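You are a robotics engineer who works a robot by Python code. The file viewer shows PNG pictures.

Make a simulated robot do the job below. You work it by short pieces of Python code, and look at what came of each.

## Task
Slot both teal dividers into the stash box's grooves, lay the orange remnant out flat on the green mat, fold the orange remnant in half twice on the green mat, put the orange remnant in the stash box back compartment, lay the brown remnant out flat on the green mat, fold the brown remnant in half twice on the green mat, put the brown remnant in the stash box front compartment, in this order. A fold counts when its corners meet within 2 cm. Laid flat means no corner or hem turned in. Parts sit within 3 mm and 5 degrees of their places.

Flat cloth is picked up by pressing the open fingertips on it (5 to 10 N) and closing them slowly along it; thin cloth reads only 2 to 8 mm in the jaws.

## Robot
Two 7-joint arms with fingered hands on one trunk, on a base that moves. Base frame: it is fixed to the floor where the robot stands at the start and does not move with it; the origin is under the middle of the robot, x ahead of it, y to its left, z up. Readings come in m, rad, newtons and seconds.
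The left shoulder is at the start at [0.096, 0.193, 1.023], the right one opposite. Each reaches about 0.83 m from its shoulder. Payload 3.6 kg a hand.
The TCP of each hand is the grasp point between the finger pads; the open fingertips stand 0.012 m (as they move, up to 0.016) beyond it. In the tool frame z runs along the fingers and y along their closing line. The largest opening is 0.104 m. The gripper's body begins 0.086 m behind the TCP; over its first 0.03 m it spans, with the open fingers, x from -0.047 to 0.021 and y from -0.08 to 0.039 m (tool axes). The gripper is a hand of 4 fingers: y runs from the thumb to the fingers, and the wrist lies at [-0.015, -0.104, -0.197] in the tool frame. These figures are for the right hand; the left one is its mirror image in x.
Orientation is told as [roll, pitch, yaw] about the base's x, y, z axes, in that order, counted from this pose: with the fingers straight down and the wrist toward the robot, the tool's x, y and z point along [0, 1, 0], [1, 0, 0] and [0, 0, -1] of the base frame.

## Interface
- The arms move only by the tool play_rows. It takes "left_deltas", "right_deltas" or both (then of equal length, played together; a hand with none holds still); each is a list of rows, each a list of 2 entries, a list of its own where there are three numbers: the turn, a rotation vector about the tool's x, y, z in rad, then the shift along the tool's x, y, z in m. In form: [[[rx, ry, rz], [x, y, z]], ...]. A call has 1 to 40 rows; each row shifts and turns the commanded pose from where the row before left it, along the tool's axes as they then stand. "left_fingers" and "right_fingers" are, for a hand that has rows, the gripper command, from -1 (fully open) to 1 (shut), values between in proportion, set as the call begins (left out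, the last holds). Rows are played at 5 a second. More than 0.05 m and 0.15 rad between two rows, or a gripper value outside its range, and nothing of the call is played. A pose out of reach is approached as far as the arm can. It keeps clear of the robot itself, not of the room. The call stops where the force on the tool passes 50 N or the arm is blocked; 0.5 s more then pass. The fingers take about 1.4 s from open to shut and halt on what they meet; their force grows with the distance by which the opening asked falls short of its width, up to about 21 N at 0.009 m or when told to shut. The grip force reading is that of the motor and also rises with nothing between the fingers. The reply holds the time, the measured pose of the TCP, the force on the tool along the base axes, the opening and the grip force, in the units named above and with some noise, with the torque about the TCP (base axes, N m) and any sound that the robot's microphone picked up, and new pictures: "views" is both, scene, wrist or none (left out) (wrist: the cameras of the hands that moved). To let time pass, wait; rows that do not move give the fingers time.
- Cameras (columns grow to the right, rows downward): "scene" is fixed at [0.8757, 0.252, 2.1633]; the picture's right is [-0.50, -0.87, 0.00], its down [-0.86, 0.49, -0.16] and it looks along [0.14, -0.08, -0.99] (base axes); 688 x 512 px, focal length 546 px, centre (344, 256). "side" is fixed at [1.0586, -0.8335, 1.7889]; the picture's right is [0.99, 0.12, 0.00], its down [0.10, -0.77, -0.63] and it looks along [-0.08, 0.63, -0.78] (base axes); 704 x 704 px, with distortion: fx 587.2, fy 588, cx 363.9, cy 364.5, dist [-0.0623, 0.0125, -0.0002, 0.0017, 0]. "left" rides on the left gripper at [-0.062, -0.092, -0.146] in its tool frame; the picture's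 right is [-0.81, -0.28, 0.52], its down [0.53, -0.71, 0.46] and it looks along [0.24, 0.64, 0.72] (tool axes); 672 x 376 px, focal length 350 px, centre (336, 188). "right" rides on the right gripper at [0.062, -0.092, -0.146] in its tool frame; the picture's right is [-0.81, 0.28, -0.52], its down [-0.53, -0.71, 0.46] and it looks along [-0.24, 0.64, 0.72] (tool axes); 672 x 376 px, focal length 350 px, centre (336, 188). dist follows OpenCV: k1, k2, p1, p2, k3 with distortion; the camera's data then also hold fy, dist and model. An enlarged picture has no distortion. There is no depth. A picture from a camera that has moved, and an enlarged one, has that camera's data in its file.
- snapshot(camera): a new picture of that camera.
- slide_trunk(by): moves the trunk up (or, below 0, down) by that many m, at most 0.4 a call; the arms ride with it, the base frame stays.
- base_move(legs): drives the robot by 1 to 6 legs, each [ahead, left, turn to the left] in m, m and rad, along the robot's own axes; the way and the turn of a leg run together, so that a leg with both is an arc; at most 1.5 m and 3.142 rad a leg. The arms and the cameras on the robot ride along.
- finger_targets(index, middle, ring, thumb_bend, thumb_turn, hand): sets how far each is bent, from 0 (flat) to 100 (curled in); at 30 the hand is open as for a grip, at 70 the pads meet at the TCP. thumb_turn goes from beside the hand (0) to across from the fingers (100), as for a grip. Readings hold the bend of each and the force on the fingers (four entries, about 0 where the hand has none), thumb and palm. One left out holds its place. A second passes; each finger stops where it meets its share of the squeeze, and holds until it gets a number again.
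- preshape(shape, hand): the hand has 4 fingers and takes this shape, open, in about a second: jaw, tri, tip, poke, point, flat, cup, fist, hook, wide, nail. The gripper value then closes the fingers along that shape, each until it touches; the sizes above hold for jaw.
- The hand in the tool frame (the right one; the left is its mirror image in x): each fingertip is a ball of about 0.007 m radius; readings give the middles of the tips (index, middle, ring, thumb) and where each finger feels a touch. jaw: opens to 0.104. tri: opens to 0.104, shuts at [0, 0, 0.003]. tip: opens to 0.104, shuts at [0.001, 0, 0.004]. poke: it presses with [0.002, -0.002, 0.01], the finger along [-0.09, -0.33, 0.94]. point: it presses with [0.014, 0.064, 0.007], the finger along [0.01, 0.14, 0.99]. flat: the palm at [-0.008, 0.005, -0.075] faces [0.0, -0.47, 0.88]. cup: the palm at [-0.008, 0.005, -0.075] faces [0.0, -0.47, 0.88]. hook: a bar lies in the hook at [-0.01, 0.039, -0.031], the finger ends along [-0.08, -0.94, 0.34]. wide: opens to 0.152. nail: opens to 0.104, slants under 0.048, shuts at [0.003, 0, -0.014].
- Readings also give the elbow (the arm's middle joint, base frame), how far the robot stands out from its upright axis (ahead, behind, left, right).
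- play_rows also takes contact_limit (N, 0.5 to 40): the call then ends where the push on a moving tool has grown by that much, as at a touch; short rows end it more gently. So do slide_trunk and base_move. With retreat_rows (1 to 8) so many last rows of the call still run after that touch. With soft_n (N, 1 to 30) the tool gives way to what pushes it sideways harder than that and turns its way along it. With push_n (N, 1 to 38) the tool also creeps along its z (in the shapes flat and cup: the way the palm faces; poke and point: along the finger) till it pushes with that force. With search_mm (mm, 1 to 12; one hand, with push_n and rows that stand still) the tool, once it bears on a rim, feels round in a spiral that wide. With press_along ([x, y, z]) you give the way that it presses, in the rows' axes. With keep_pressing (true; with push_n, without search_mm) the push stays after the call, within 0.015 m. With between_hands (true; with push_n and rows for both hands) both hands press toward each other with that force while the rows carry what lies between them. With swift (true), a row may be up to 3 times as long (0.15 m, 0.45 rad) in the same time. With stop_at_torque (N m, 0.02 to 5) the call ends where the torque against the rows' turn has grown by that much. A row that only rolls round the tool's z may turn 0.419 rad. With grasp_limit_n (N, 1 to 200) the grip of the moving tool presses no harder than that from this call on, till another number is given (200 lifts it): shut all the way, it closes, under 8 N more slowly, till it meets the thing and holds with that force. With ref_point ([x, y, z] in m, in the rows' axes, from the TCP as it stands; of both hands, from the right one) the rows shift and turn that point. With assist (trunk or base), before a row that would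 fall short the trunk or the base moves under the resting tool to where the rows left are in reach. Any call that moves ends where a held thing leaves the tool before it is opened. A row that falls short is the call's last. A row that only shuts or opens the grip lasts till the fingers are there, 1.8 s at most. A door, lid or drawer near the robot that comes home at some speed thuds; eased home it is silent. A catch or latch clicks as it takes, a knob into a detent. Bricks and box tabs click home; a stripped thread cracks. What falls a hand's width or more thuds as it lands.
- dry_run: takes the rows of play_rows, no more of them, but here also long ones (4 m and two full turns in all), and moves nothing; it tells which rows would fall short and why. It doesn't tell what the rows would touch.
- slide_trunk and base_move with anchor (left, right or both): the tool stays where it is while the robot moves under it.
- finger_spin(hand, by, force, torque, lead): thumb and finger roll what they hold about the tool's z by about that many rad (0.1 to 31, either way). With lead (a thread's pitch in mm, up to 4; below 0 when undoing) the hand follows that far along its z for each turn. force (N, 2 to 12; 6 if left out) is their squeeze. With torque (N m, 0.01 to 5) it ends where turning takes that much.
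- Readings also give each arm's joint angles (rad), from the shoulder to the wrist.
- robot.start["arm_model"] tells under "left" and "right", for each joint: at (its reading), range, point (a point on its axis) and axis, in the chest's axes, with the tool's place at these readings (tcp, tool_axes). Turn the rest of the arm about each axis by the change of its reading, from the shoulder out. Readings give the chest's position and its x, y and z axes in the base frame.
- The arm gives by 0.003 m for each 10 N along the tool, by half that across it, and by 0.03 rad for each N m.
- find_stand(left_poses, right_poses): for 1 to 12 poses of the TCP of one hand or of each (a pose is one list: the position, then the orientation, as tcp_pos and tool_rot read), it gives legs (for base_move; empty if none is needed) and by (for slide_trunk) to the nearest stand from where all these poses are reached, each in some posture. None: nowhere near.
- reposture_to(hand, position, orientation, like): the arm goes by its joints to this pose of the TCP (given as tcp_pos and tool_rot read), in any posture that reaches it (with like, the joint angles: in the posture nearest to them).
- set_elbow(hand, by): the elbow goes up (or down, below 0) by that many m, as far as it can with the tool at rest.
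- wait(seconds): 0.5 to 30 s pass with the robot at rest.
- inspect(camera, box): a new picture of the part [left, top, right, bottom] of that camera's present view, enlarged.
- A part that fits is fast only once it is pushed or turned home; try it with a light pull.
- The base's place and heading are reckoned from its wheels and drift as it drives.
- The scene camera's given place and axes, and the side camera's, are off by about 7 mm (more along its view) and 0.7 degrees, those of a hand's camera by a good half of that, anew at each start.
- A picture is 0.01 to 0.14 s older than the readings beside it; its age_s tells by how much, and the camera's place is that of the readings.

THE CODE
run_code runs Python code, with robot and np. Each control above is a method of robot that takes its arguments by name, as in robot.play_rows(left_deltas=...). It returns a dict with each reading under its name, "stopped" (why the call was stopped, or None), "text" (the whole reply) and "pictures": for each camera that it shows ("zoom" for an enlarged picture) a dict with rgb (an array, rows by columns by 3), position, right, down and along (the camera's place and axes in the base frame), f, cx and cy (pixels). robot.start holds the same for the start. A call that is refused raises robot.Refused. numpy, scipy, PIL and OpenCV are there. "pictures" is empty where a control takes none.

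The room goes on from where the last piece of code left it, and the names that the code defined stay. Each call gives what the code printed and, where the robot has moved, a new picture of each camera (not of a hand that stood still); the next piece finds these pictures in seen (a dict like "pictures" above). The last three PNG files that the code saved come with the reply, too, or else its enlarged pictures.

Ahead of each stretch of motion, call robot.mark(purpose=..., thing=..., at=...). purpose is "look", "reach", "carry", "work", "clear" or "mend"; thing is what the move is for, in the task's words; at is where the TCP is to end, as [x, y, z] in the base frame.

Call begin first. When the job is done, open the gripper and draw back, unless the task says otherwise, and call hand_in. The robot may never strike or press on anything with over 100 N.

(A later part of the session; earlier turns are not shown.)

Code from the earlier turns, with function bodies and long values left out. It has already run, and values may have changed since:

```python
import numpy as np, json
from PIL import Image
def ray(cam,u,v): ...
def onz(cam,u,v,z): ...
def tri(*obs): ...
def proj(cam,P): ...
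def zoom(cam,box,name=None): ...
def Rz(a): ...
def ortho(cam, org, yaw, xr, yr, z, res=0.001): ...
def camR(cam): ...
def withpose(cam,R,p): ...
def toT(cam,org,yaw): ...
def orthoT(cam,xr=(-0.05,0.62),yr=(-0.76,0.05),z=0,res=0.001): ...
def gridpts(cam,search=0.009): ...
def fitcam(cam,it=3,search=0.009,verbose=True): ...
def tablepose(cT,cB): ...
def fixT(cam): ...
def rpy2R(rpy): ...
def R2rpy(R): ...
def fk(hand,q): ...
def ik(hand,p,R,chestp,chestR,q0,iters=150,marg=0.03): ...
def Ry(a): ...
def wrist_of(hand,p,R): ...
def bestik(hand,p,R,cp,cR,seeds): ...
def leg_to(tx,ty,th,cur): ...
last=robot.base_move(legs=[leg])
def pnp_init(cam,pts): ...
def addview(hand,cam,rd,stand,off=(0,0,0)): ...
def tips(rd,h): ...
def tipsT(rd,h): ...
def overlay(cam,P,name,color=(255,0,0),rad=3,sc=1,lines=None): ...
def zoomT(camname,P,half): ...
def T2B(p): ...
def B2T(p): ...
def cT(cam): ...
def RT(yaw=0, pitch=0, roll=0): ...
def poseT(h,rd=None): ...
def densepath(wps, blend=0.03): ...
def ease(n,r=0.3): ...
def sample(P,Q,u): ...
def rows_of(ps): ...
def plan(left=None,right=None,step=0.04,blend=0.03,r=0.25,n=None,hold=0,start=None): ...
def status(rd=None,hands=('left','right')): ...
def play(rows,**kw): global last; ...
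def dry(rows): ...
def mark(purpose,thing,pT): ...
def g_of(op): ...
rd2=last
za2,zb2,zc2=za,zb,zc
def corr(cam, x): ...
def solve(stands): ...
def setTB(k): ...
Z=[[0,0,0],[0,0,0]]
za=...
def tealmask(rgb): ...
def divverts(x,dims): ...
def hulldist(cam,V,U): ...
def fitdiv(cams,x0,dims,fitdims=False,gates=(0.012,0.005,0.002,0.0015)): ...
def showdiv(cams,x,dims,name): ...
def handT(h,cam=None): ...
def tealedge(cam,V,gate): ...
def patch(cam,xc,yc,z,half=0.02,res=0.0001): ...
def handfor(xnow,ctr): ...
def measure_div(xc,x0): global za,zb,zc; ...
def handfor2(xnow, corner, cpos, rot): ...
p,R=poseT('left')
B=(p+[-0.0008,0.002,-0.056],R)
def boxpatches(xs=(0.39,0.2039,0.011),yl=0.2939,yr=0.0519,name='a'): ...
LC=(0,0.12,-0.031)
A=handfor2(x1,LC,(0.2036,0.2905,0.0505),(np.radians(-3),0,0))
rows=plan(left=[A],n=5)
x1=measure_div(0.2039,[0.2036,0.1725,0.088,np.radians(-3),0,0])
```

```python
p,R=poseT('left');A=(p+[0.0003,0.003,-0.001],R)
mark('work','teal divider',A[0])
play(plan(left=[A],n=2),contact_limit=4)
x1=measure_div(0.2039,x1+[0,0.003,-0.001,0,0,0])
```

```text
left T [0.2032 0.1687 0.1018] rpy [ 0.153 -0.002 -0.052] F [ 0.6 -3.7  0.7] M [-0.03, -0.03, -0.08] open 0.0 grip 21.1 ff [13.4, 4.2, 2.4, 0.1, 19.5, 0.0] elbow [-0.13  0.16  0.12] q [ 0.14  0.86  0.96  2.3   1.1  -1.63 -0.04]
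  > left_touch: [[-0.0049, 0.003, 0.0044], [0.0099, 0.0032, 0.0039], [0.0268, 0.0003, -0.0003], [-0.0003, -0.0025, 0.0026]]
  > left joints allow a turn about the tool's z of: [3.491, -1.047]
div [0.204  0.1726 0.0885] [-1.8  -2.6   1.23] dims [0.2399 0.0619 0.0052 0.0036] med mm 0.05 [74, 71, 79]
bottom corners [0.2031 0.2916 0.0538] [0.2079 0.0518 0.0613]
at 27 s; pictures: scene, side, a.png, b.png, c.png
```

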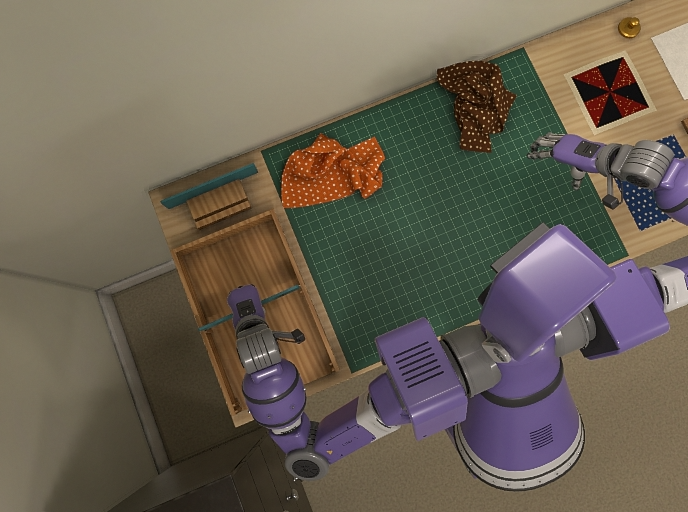

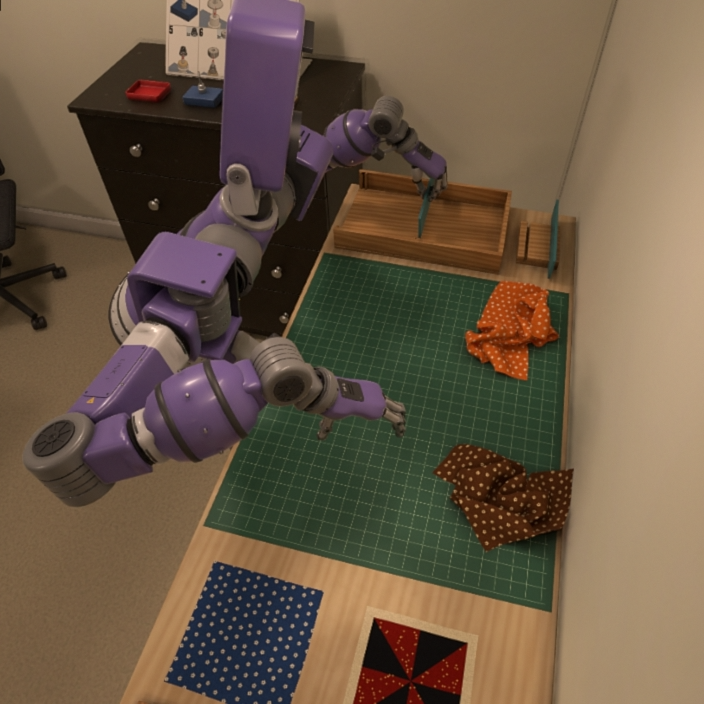

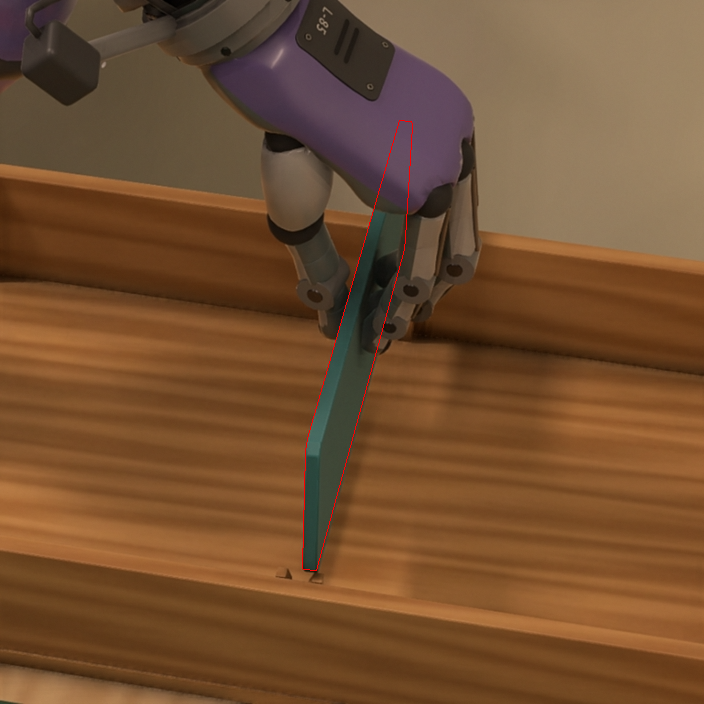

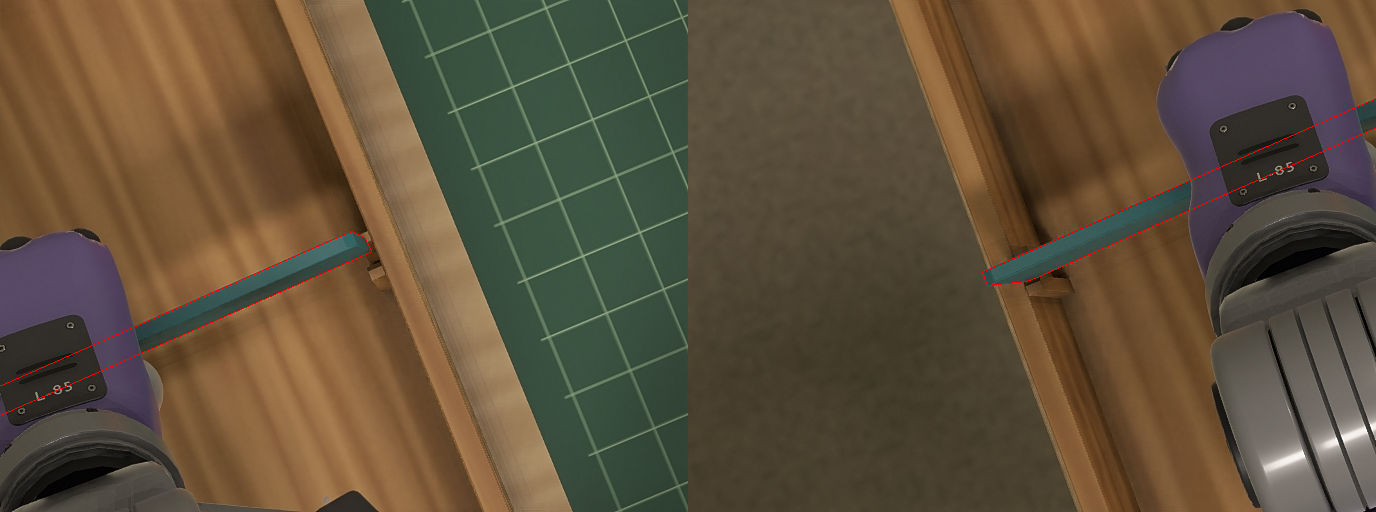

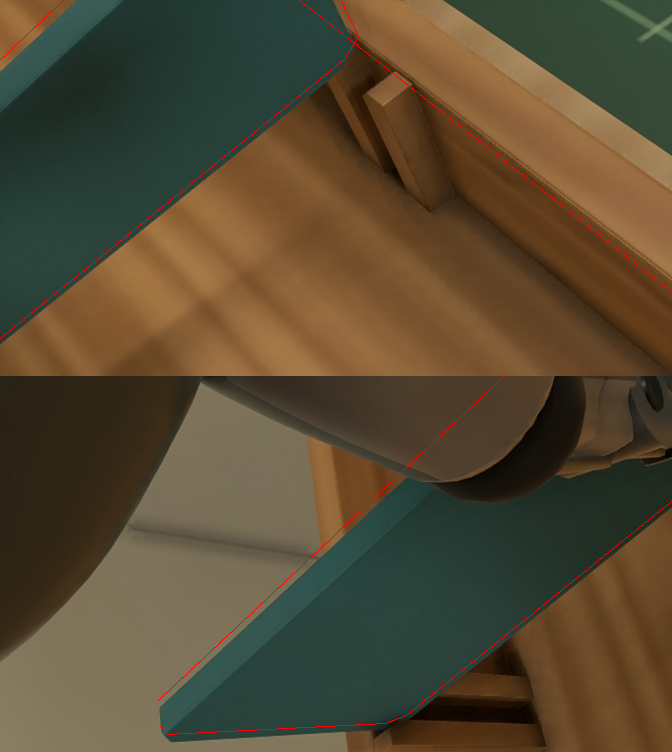

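```python
p,R=poseT('left');A=(p+[-0.0018,-0.0005,0.0],Rz(np.radians(-0.8))@R)
mark('work','teal divider',A[0])
play(plan(left=[A],n=2),contact_limit=4)
x1=measure_div(0.2039,x1+[-0.002,0,0,0,0,-0.015])
```

```text
left T [0.2011 0.1698 0.1028] rpy [ 0.149 -0.004 -0.065] F [ 0.4 -4.   1.7] M [0.04, -0.04, -0.09] open 0.0 grip 21.1 ff [13.5, 4.2, 2.4, 0.1, 19.6, 0.0] elbow [-0.13  0.16  0.12] q [ 0.14  0.85  0.96  2.3   1.11 -1.63 -0.06]
  > left_touch: [[-0.0051, 0.0032, 0.0054], [0.0101, 0.0028, 0.0045], [0.027, 0.0005, 0.0002], [0.0004, -0.0016, 0.0036]]
  > left joints allow a turn about the tool's z of: [3.491, -1.047]
div [0.203  0.1728 0.0884] [-2.01 -3.11  0.85] dims [0.2399 0.0619 0.0052 0.0036] med mm 0.05 [70, 77, 80]
bottom corners [0.2031 0.2916 0.0533] [0.2062 0.0518 0.0617]
at 28 s; pictures: scene, side, a.png, b.png, c.png
```

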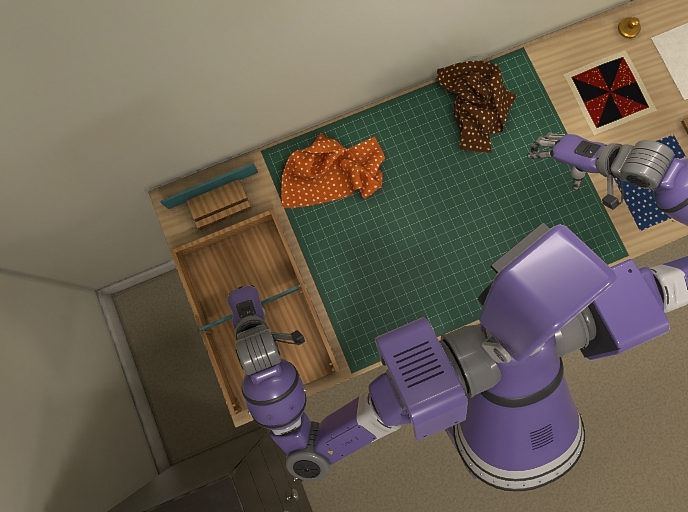

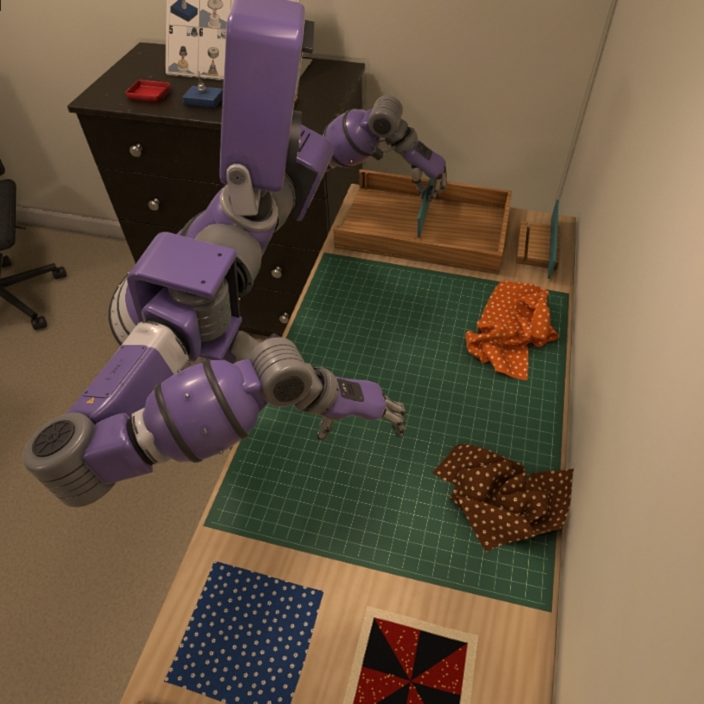

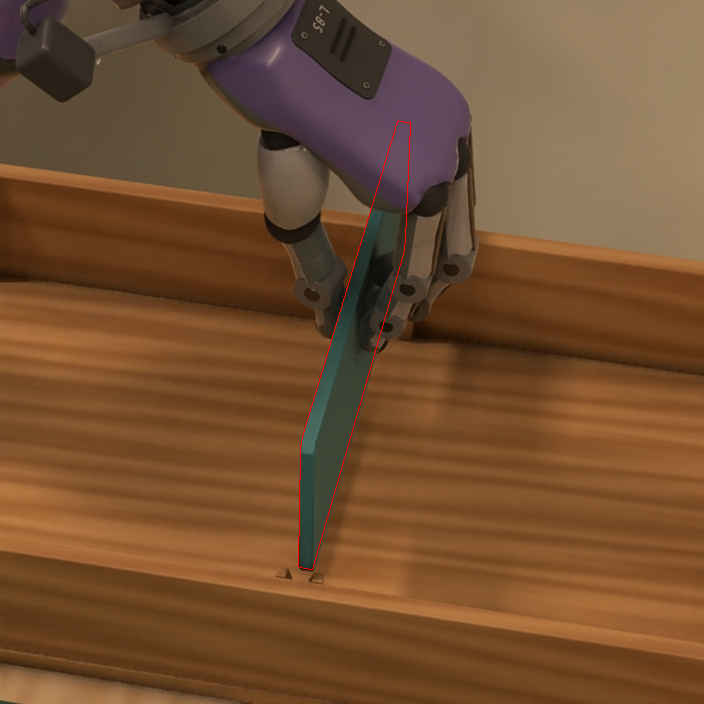

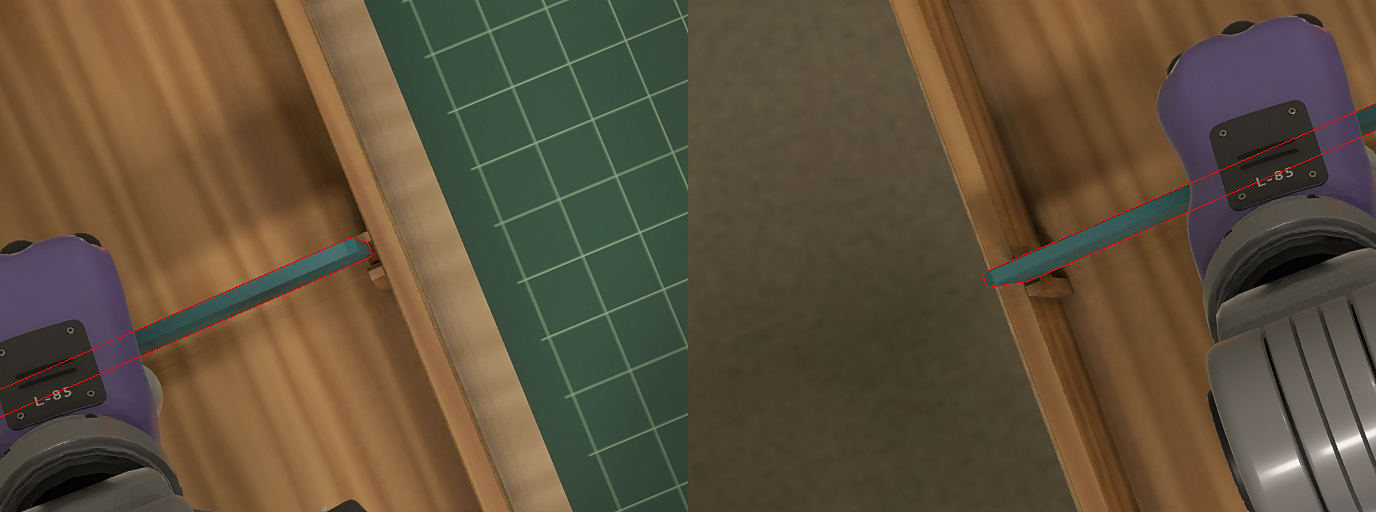

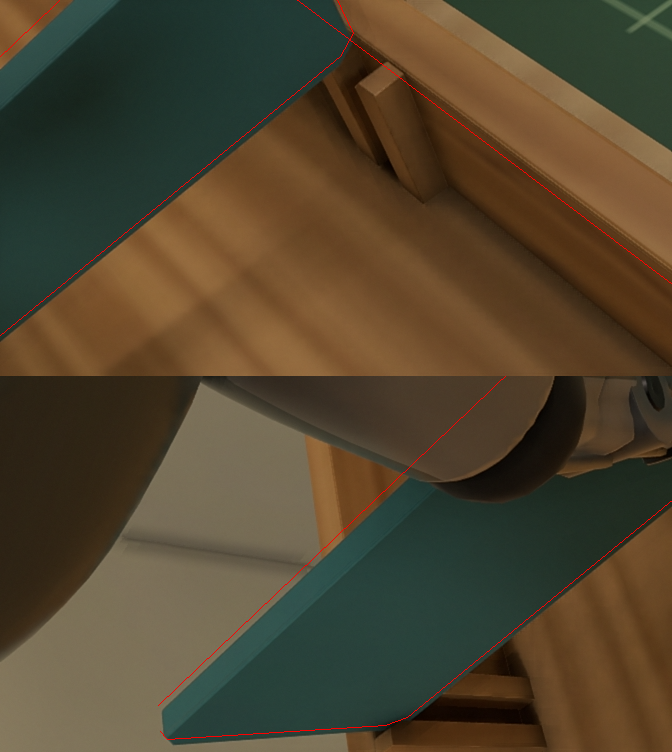

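```python
A=handfor2(x1,LC,(0.2033,0.2912,0.0533),(np.radians(-1.9),np.radians(-0.5),np.radians(0)))
mark('work','teal divider',A[0])
play(plan(left=[A],n=2),contact_limit=5)
x1=measure_div(0.2039,[0.2035,0.1725,0.088,np.radians(-2),0,0])
```

```text
left T [0.2025 0.1702 0.101 ] rpy [ 0.149  0.047 -0.079] F [ 0.4 -2.8  0.3] M [0.02, -0.01, -0.03] open 0.0 grip 21.0 ff [13.6, 4.4, 2.5, 0.0, 19.9, 0.0] elbow [-0.12  0.17  0.13] q [ 0.14  0.9   0.94  2.27  1.13 -1.65 -0.04]
  > left_touch: [[-0.0054, 0.0042, 0.0051], [0.0104, 0.0022, 0.0035], [0.0268, 0.0017, -0.0007], [0.0005, -0.003, 0.0034]]
  > left joints allow a turn about the tool's z of: [3.316, -1.396]
div [0.2026 0.1726 0.087 ] [-1.63 -0.4  -0.04] dims [0.2399 0.0619 0.0052 0.0036] med mm 0.03 [72, 91, 95]
bottom corners [0.2029 0.2917 0.0526] [0.2027 0.0518 0.0594]
at 29 s; pictures: scene, side, a.png, b.png, c.png
```

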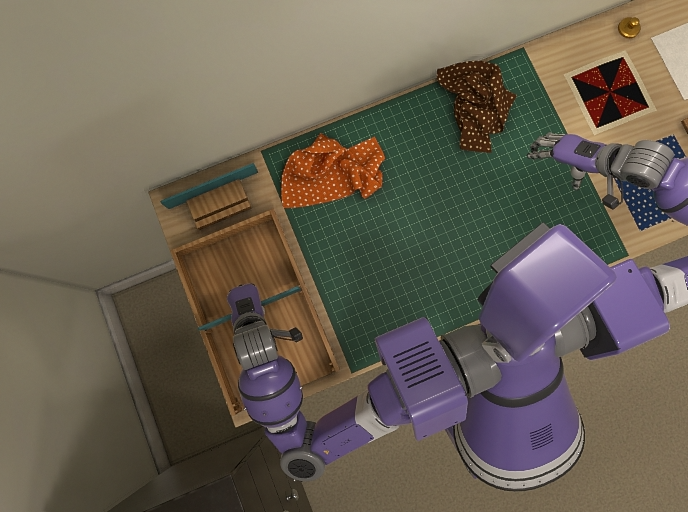

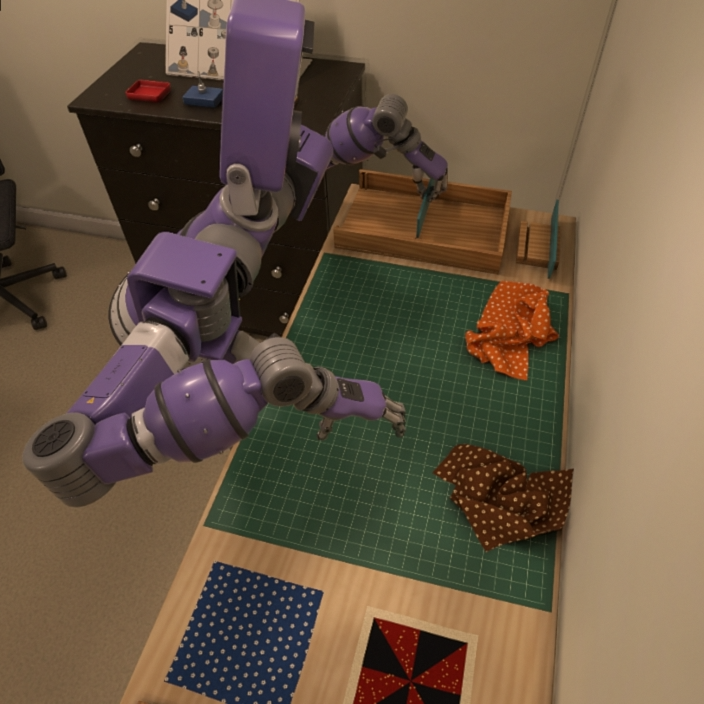

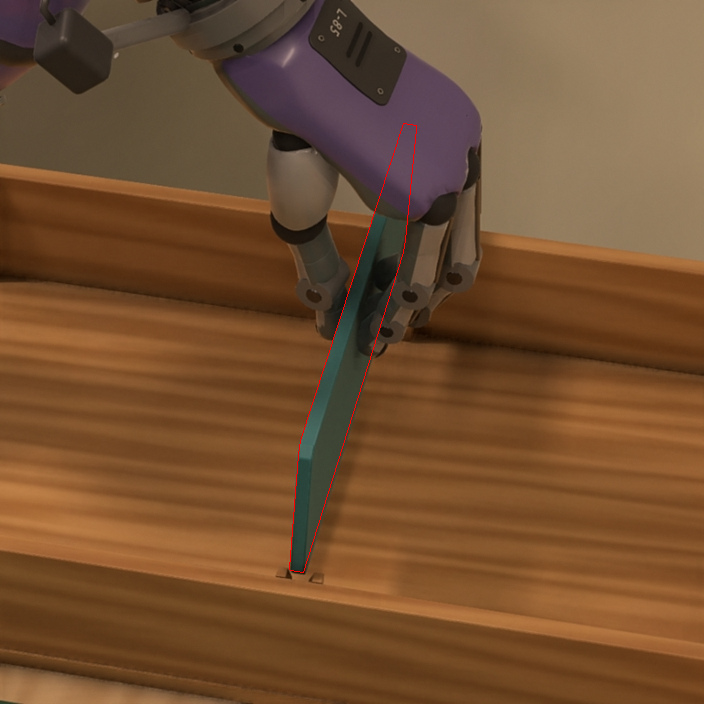

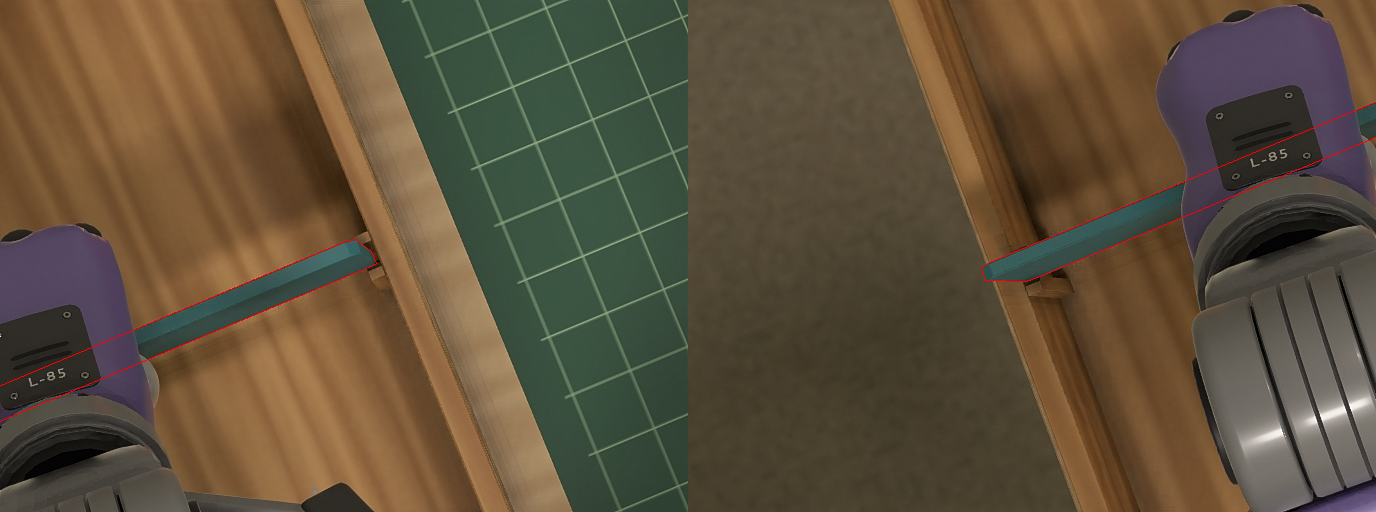

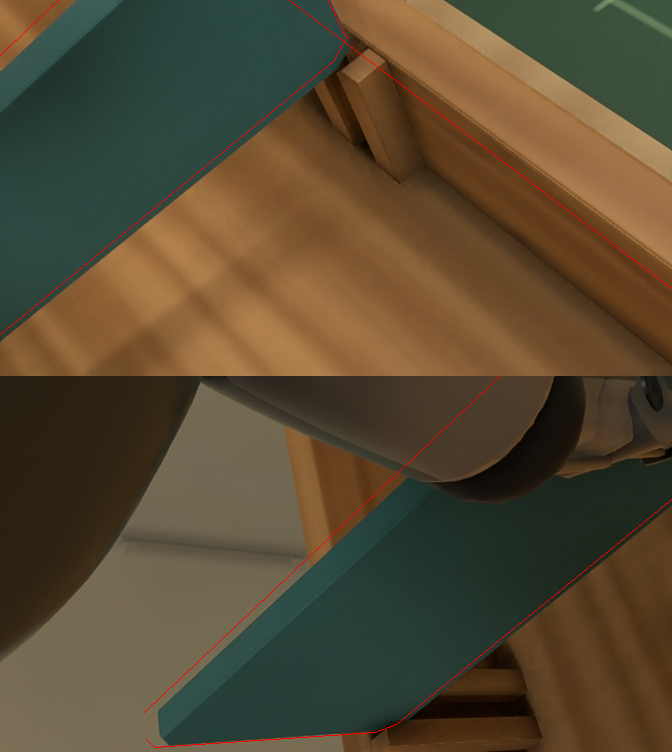

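```python
A=handfor2(x1,LC,(0.2034,0.2913,0.0515),(0,0,0))
B=handfor2(x1,LC,(0.2036,0.2905,0.040),(0,0,0))
mark('work','teal divider',B[0])
play(plan(left=[A,B],step=0.004,r=0,blend=0),contact_limit=5)
x1=measure_div(0.2039,[0.2035,0.171,0.071+poseT('left')[0][2]-B[0][2],0,0,0])
```

```text
left T [0.2044 0.1676 0.0837] rpy [ 0.177  0.056 -0.075] F [ 0.5  0.3 -0.6] M [-0.01, -0.01, -0.02] open 0.0 grip 20.5 ff [14.9, 4.5, 2.6, 0.0, 21.7, 0.1] elbow [-0.13  0.17  0.12] q [ 0.12  0.88  0.89  2.29  1.06 -1.62 -0.04]
  > left_touch: [[-0.0049, 0.0041, 0.0044], [0.0116, 0.0028, 0.0039], [0.0267, 0.0014, 0.0004], [0.0008, -0.0021, 0.0028]]
  > left joints allow a turn about the tool's z of: [3.491, -1.047]
div [0.2039 0.1722 0.0718] [-0.68  0.29  0.3 ] dims [0.2399 0.0619 0.0052 0.0036] med mm 0.04 [59, 74, 89]
bottom corners [0.2031 0.2918 0.0394] [0.2044 0.0518 0.0422]
at 30 s; pictures: scene, left, side, a.png, b.png, c.png
```

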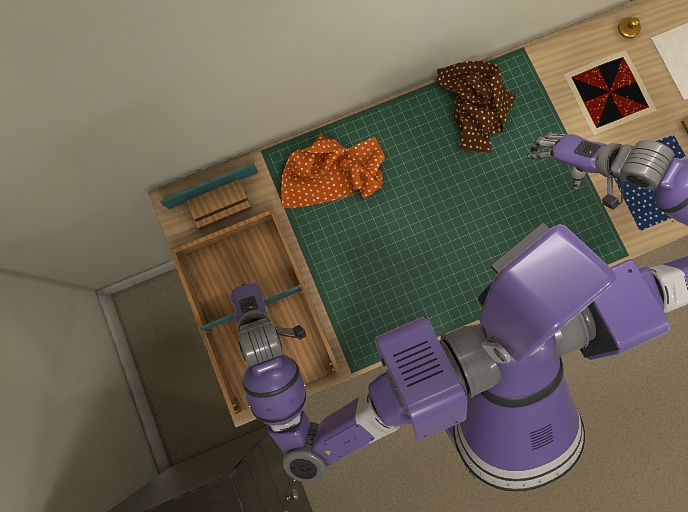

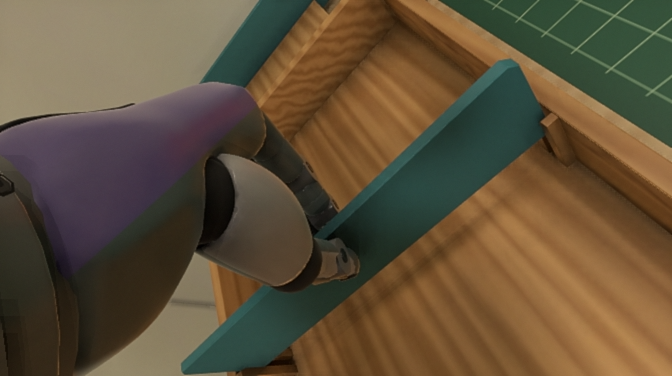

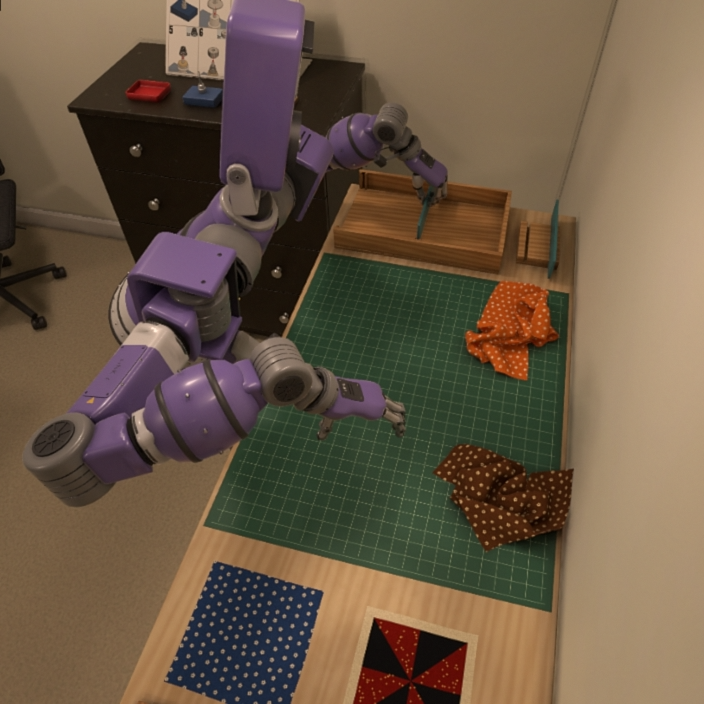

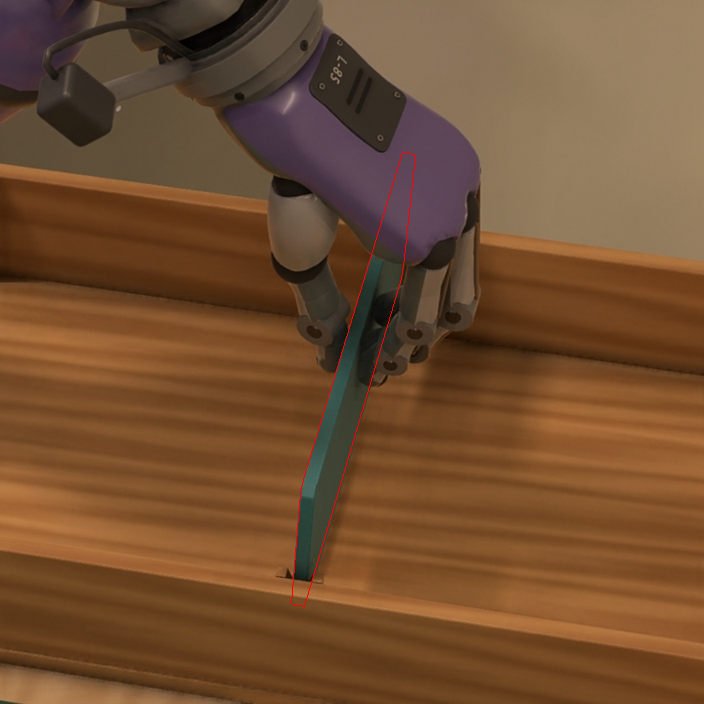

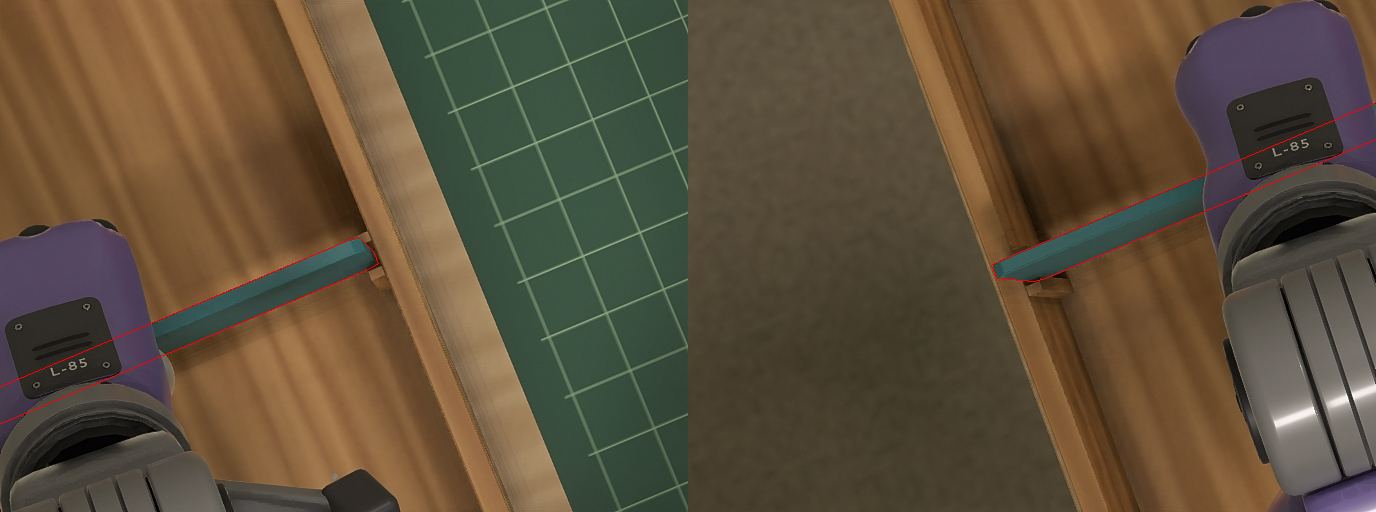

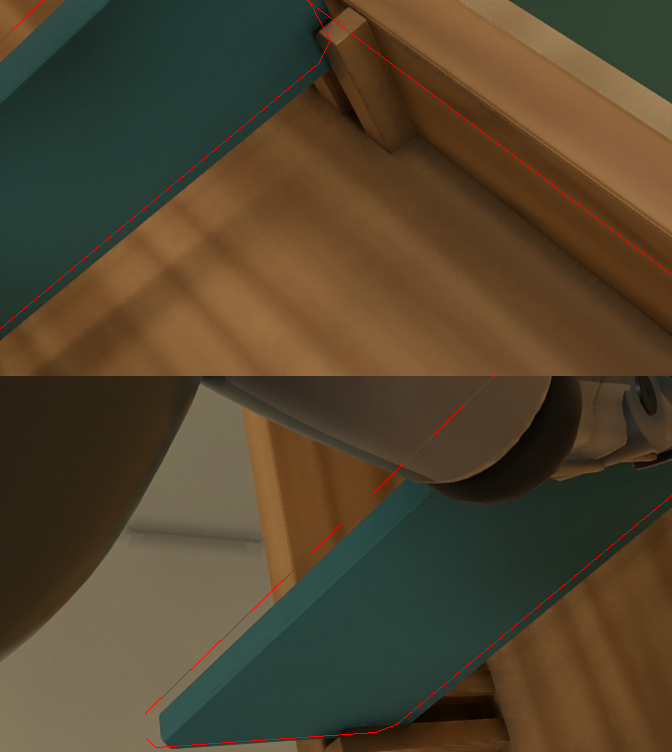

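```python
B=handfor2(x1,LC,(0.2036,0.2912,0.001),(0,0,0))
A=handfor2(x1,LC,(0.2036,0.2912,0.035),(0,0,0))
mark('work','teal divider',B[0])
play(plan(left=[A,B],step=0.005,r=0,blend=0),contact_limit=9)
x1=measure_div(0.2039,[0.2035,0.1712,0.032+poseT('left')[0][2]-B[0][2],0,0,0])
```

```text
STOPPED: stopped in row 8 (left hand): the force on the tool changed by as much as was asked; the commanded pose now lies on the row's line, as far along as the tool got
left T [0.2035 0.1686 0.0535] rpy [ 0.19   0.051 -0.081] F [-0.7  1.1  1.3] M [0.01, -0.02, 0.07] open 0.0 grip 20.9 ff [15.0, 4.6, 2.4, 0.0, 22.1, 0.0] elbow [-0.14  0.15  0.11] q [ 0.08  0.81  0.84  2.29  0.98 -1.53 -0.09]
  > left_touch: [[-0.0071, 0.0038, 0.0038], [0.0098, 0.0033, 0.0044], [0.0263, 0.0012, 0.001], [0.0008, -0.0032, 0.0033]]
  > left joints allow a turn about the tool's z of: [3.491, -1.047]
  > stopped in row 8 (left hand): the force on the tool changed by as much as was asked; the commanded pose now lies on the row's line, as far along as the tool got
div [0.2063 0.1727 0.0416] [ 0.58 -3.66  0.13] dims [0.2399 0.0619 0.0052 0.0036] med mm 0.05 [43, 69, 73]
bottom corners [0.2079 0.293  0.0119] [0.2086 0.053  0.0094]
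at 33 s; pictures: scene, left, side, a.png, b.png, c.png
```

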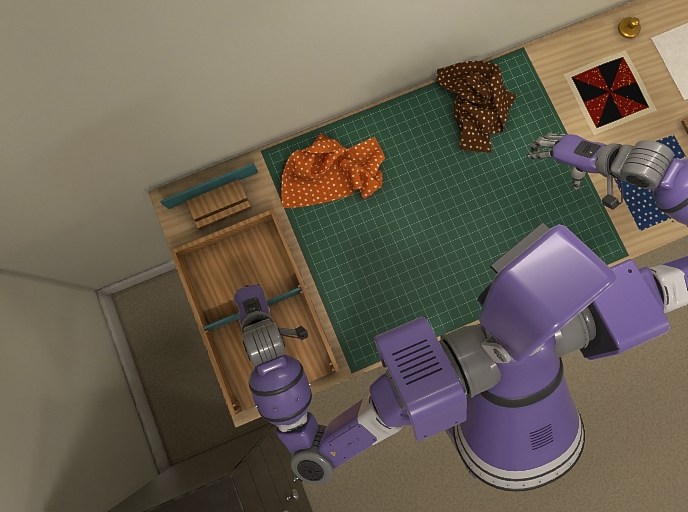

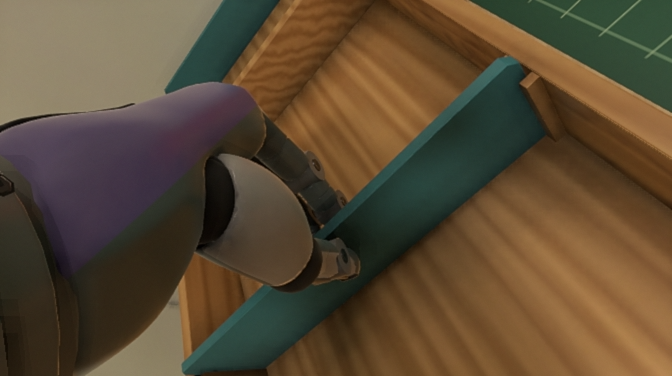

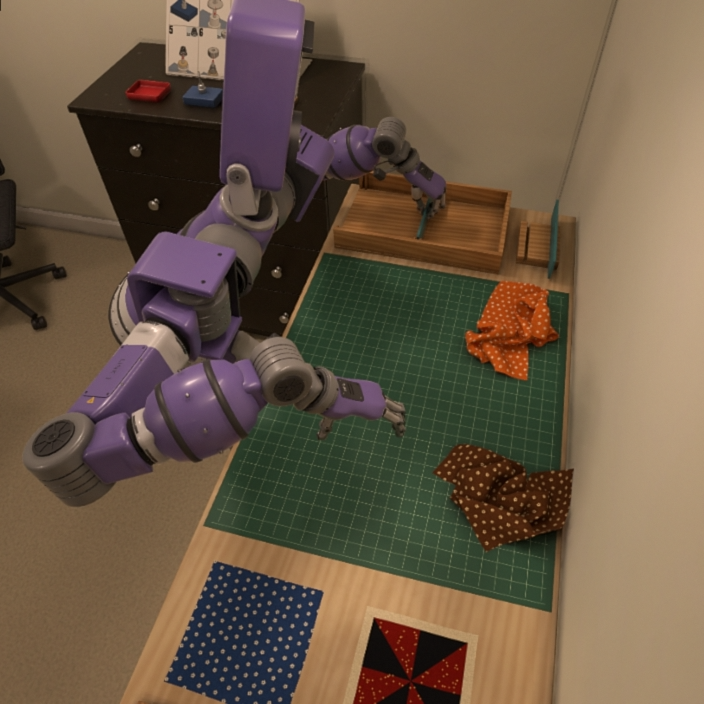

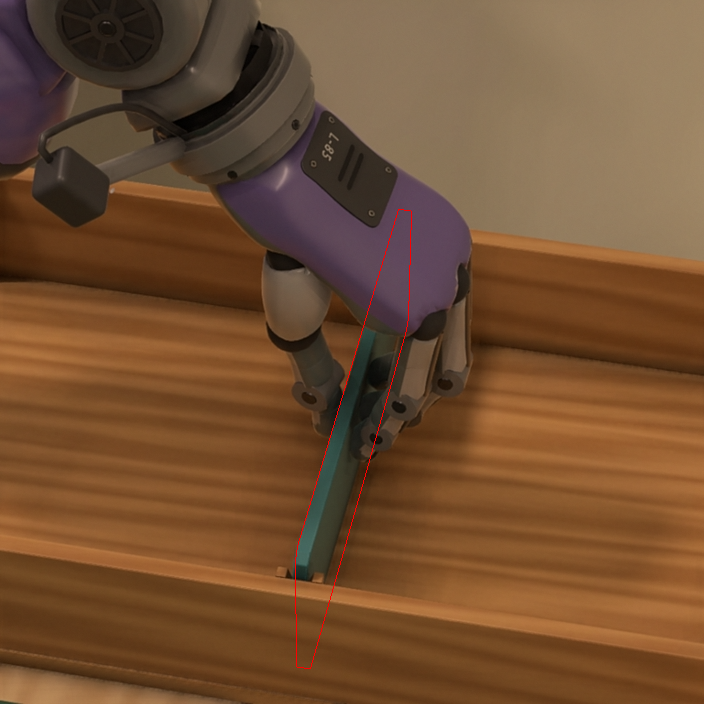

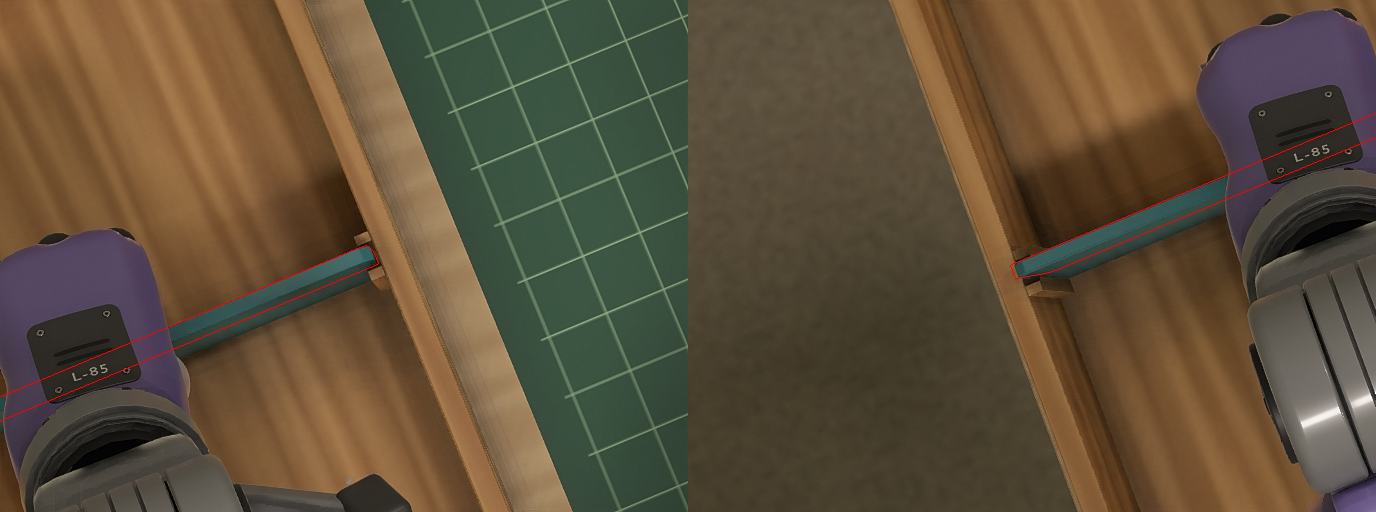

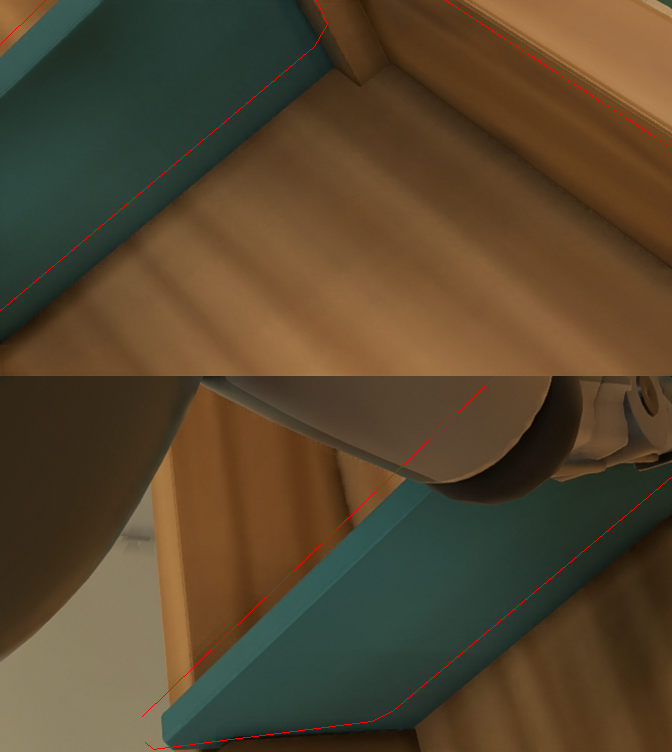

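```python
def ony(cam,u,v,y):
    o,d=ray(cam,u,v); return o+d*(y-o[1])/d[1]
p2=poseT('left',rd2)[0]
print('open .036 PIP outer',ony(za2,507,303,p2[1]+0.011)-p2,'index',ony(za2,473,327,p2[1]-0.006)-p2)
p,R=poseT('left');print('shut',R.T@(ony(za,467,383,p[1]+0.005)-p))
zs5=zoomT('scene',(0.59,-0.48,0.04),58);zd5=zoomT('side',(0.59,-0.48,0.04),58)
Image.fromarray(zs5['rgb']).save('a.png');Image.fromarray(zd5['rgb']).save('b.png')
```

```text
open .036 PIP outer [0.06   0.011  0.0301] index [ 0.048  -0.006   0.0289]
shut [ 0.0128  0.0452 -0.0203]
at 33 s; pictures: a.png, b.png
```

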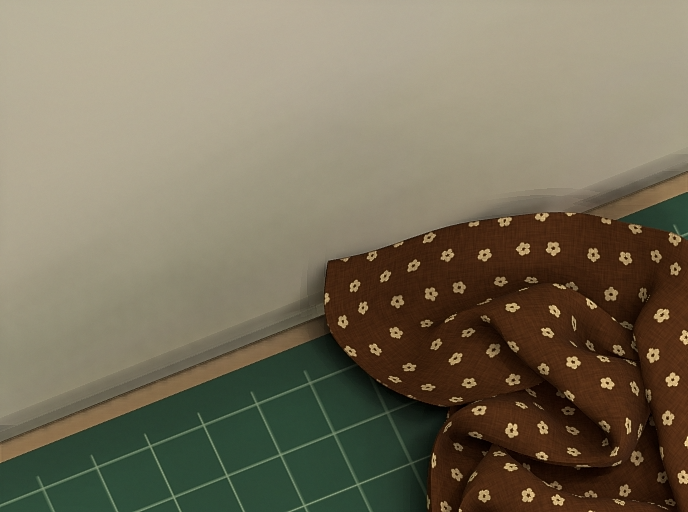

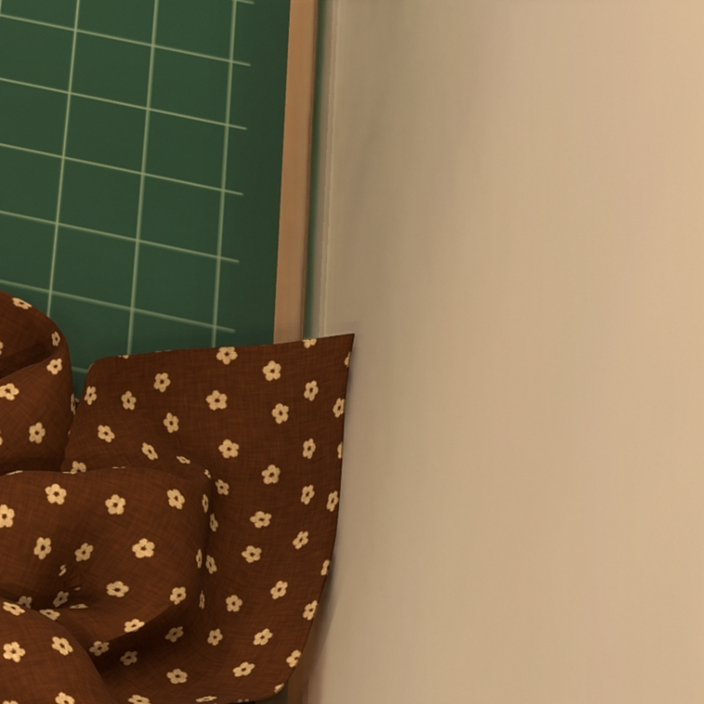

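```python
p,R=poseT('left')
mark('clear','teal divider',p+[0,0,0.06])
play({'left_deltas':[Z]},left_fingers=g_of(0.021))
p,R=poseT('left')
tgt=(0.5228,0.1615,0.092)
rows=plan(left=[(p+[0,0,0.065],R),((0.40,0.165,0.125),RT()),((0.5228,0.1615,0.12),RT()),(tgt,RT())],step=0.035,blend=0.02)
d=dry(rows)
if 'every row' in d['text']:
    mark('reach','teal divider',tgt)
    play(rows)
    za=zoomT('side',(0.5,0.16,0.07),58);overlay(za,tipsT(last,'left'),'a')
    zb=zoomT('side',(0.2,0.17,0.06),58);Image.fromarray(zb['rgb']).save('b.png')
```

```text
left T [0.2036 0.1675 0.0518] rpy [ 0.19   0.051 -0.083] F [-0.9 -0.5 -0.2] M [0.03, 0.0, 0.03] open 0.0223 grip 0.0 ff [0.0, 0.0, 0.1, 0.1, 0.0, 0.0] elbow [-0.14  0.15  0.11] q [ 0.08  0.81  0.84  2.29  0.98 -1.53 -0.09]
  > left joints allow a turn about the tool's z of: [3.491, -1.047]
15 rows: every row is in reach
left fingertips at the last pose, as now bent (base frame): [[1.386, 0.337, 0.91], [1.388, 0.354, 0.91], [1.39, 0.371, 0.914], [1.351, 0.347, 0.911]]
left T [0.5209 0.1618 0.0919] rpy [-0.003  0.003  0.001] F [-0.7  0.1 -0.1] M [0.02, 0.02, 0.03] open 0.0224 grip 0.0 ff [0.0, 0.1, 0.0, 0.0, 0.0, 0.1] elbow [0.14 0.14 0.36] q [-0.62  2.28  0.71  1.01  2.16 -0.63 -0.09]
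  > left joints allow a turn about the tool's z of: [0.524, -1.396]
at 37 s; pictures: scene, left, side, a.png, b.png
```

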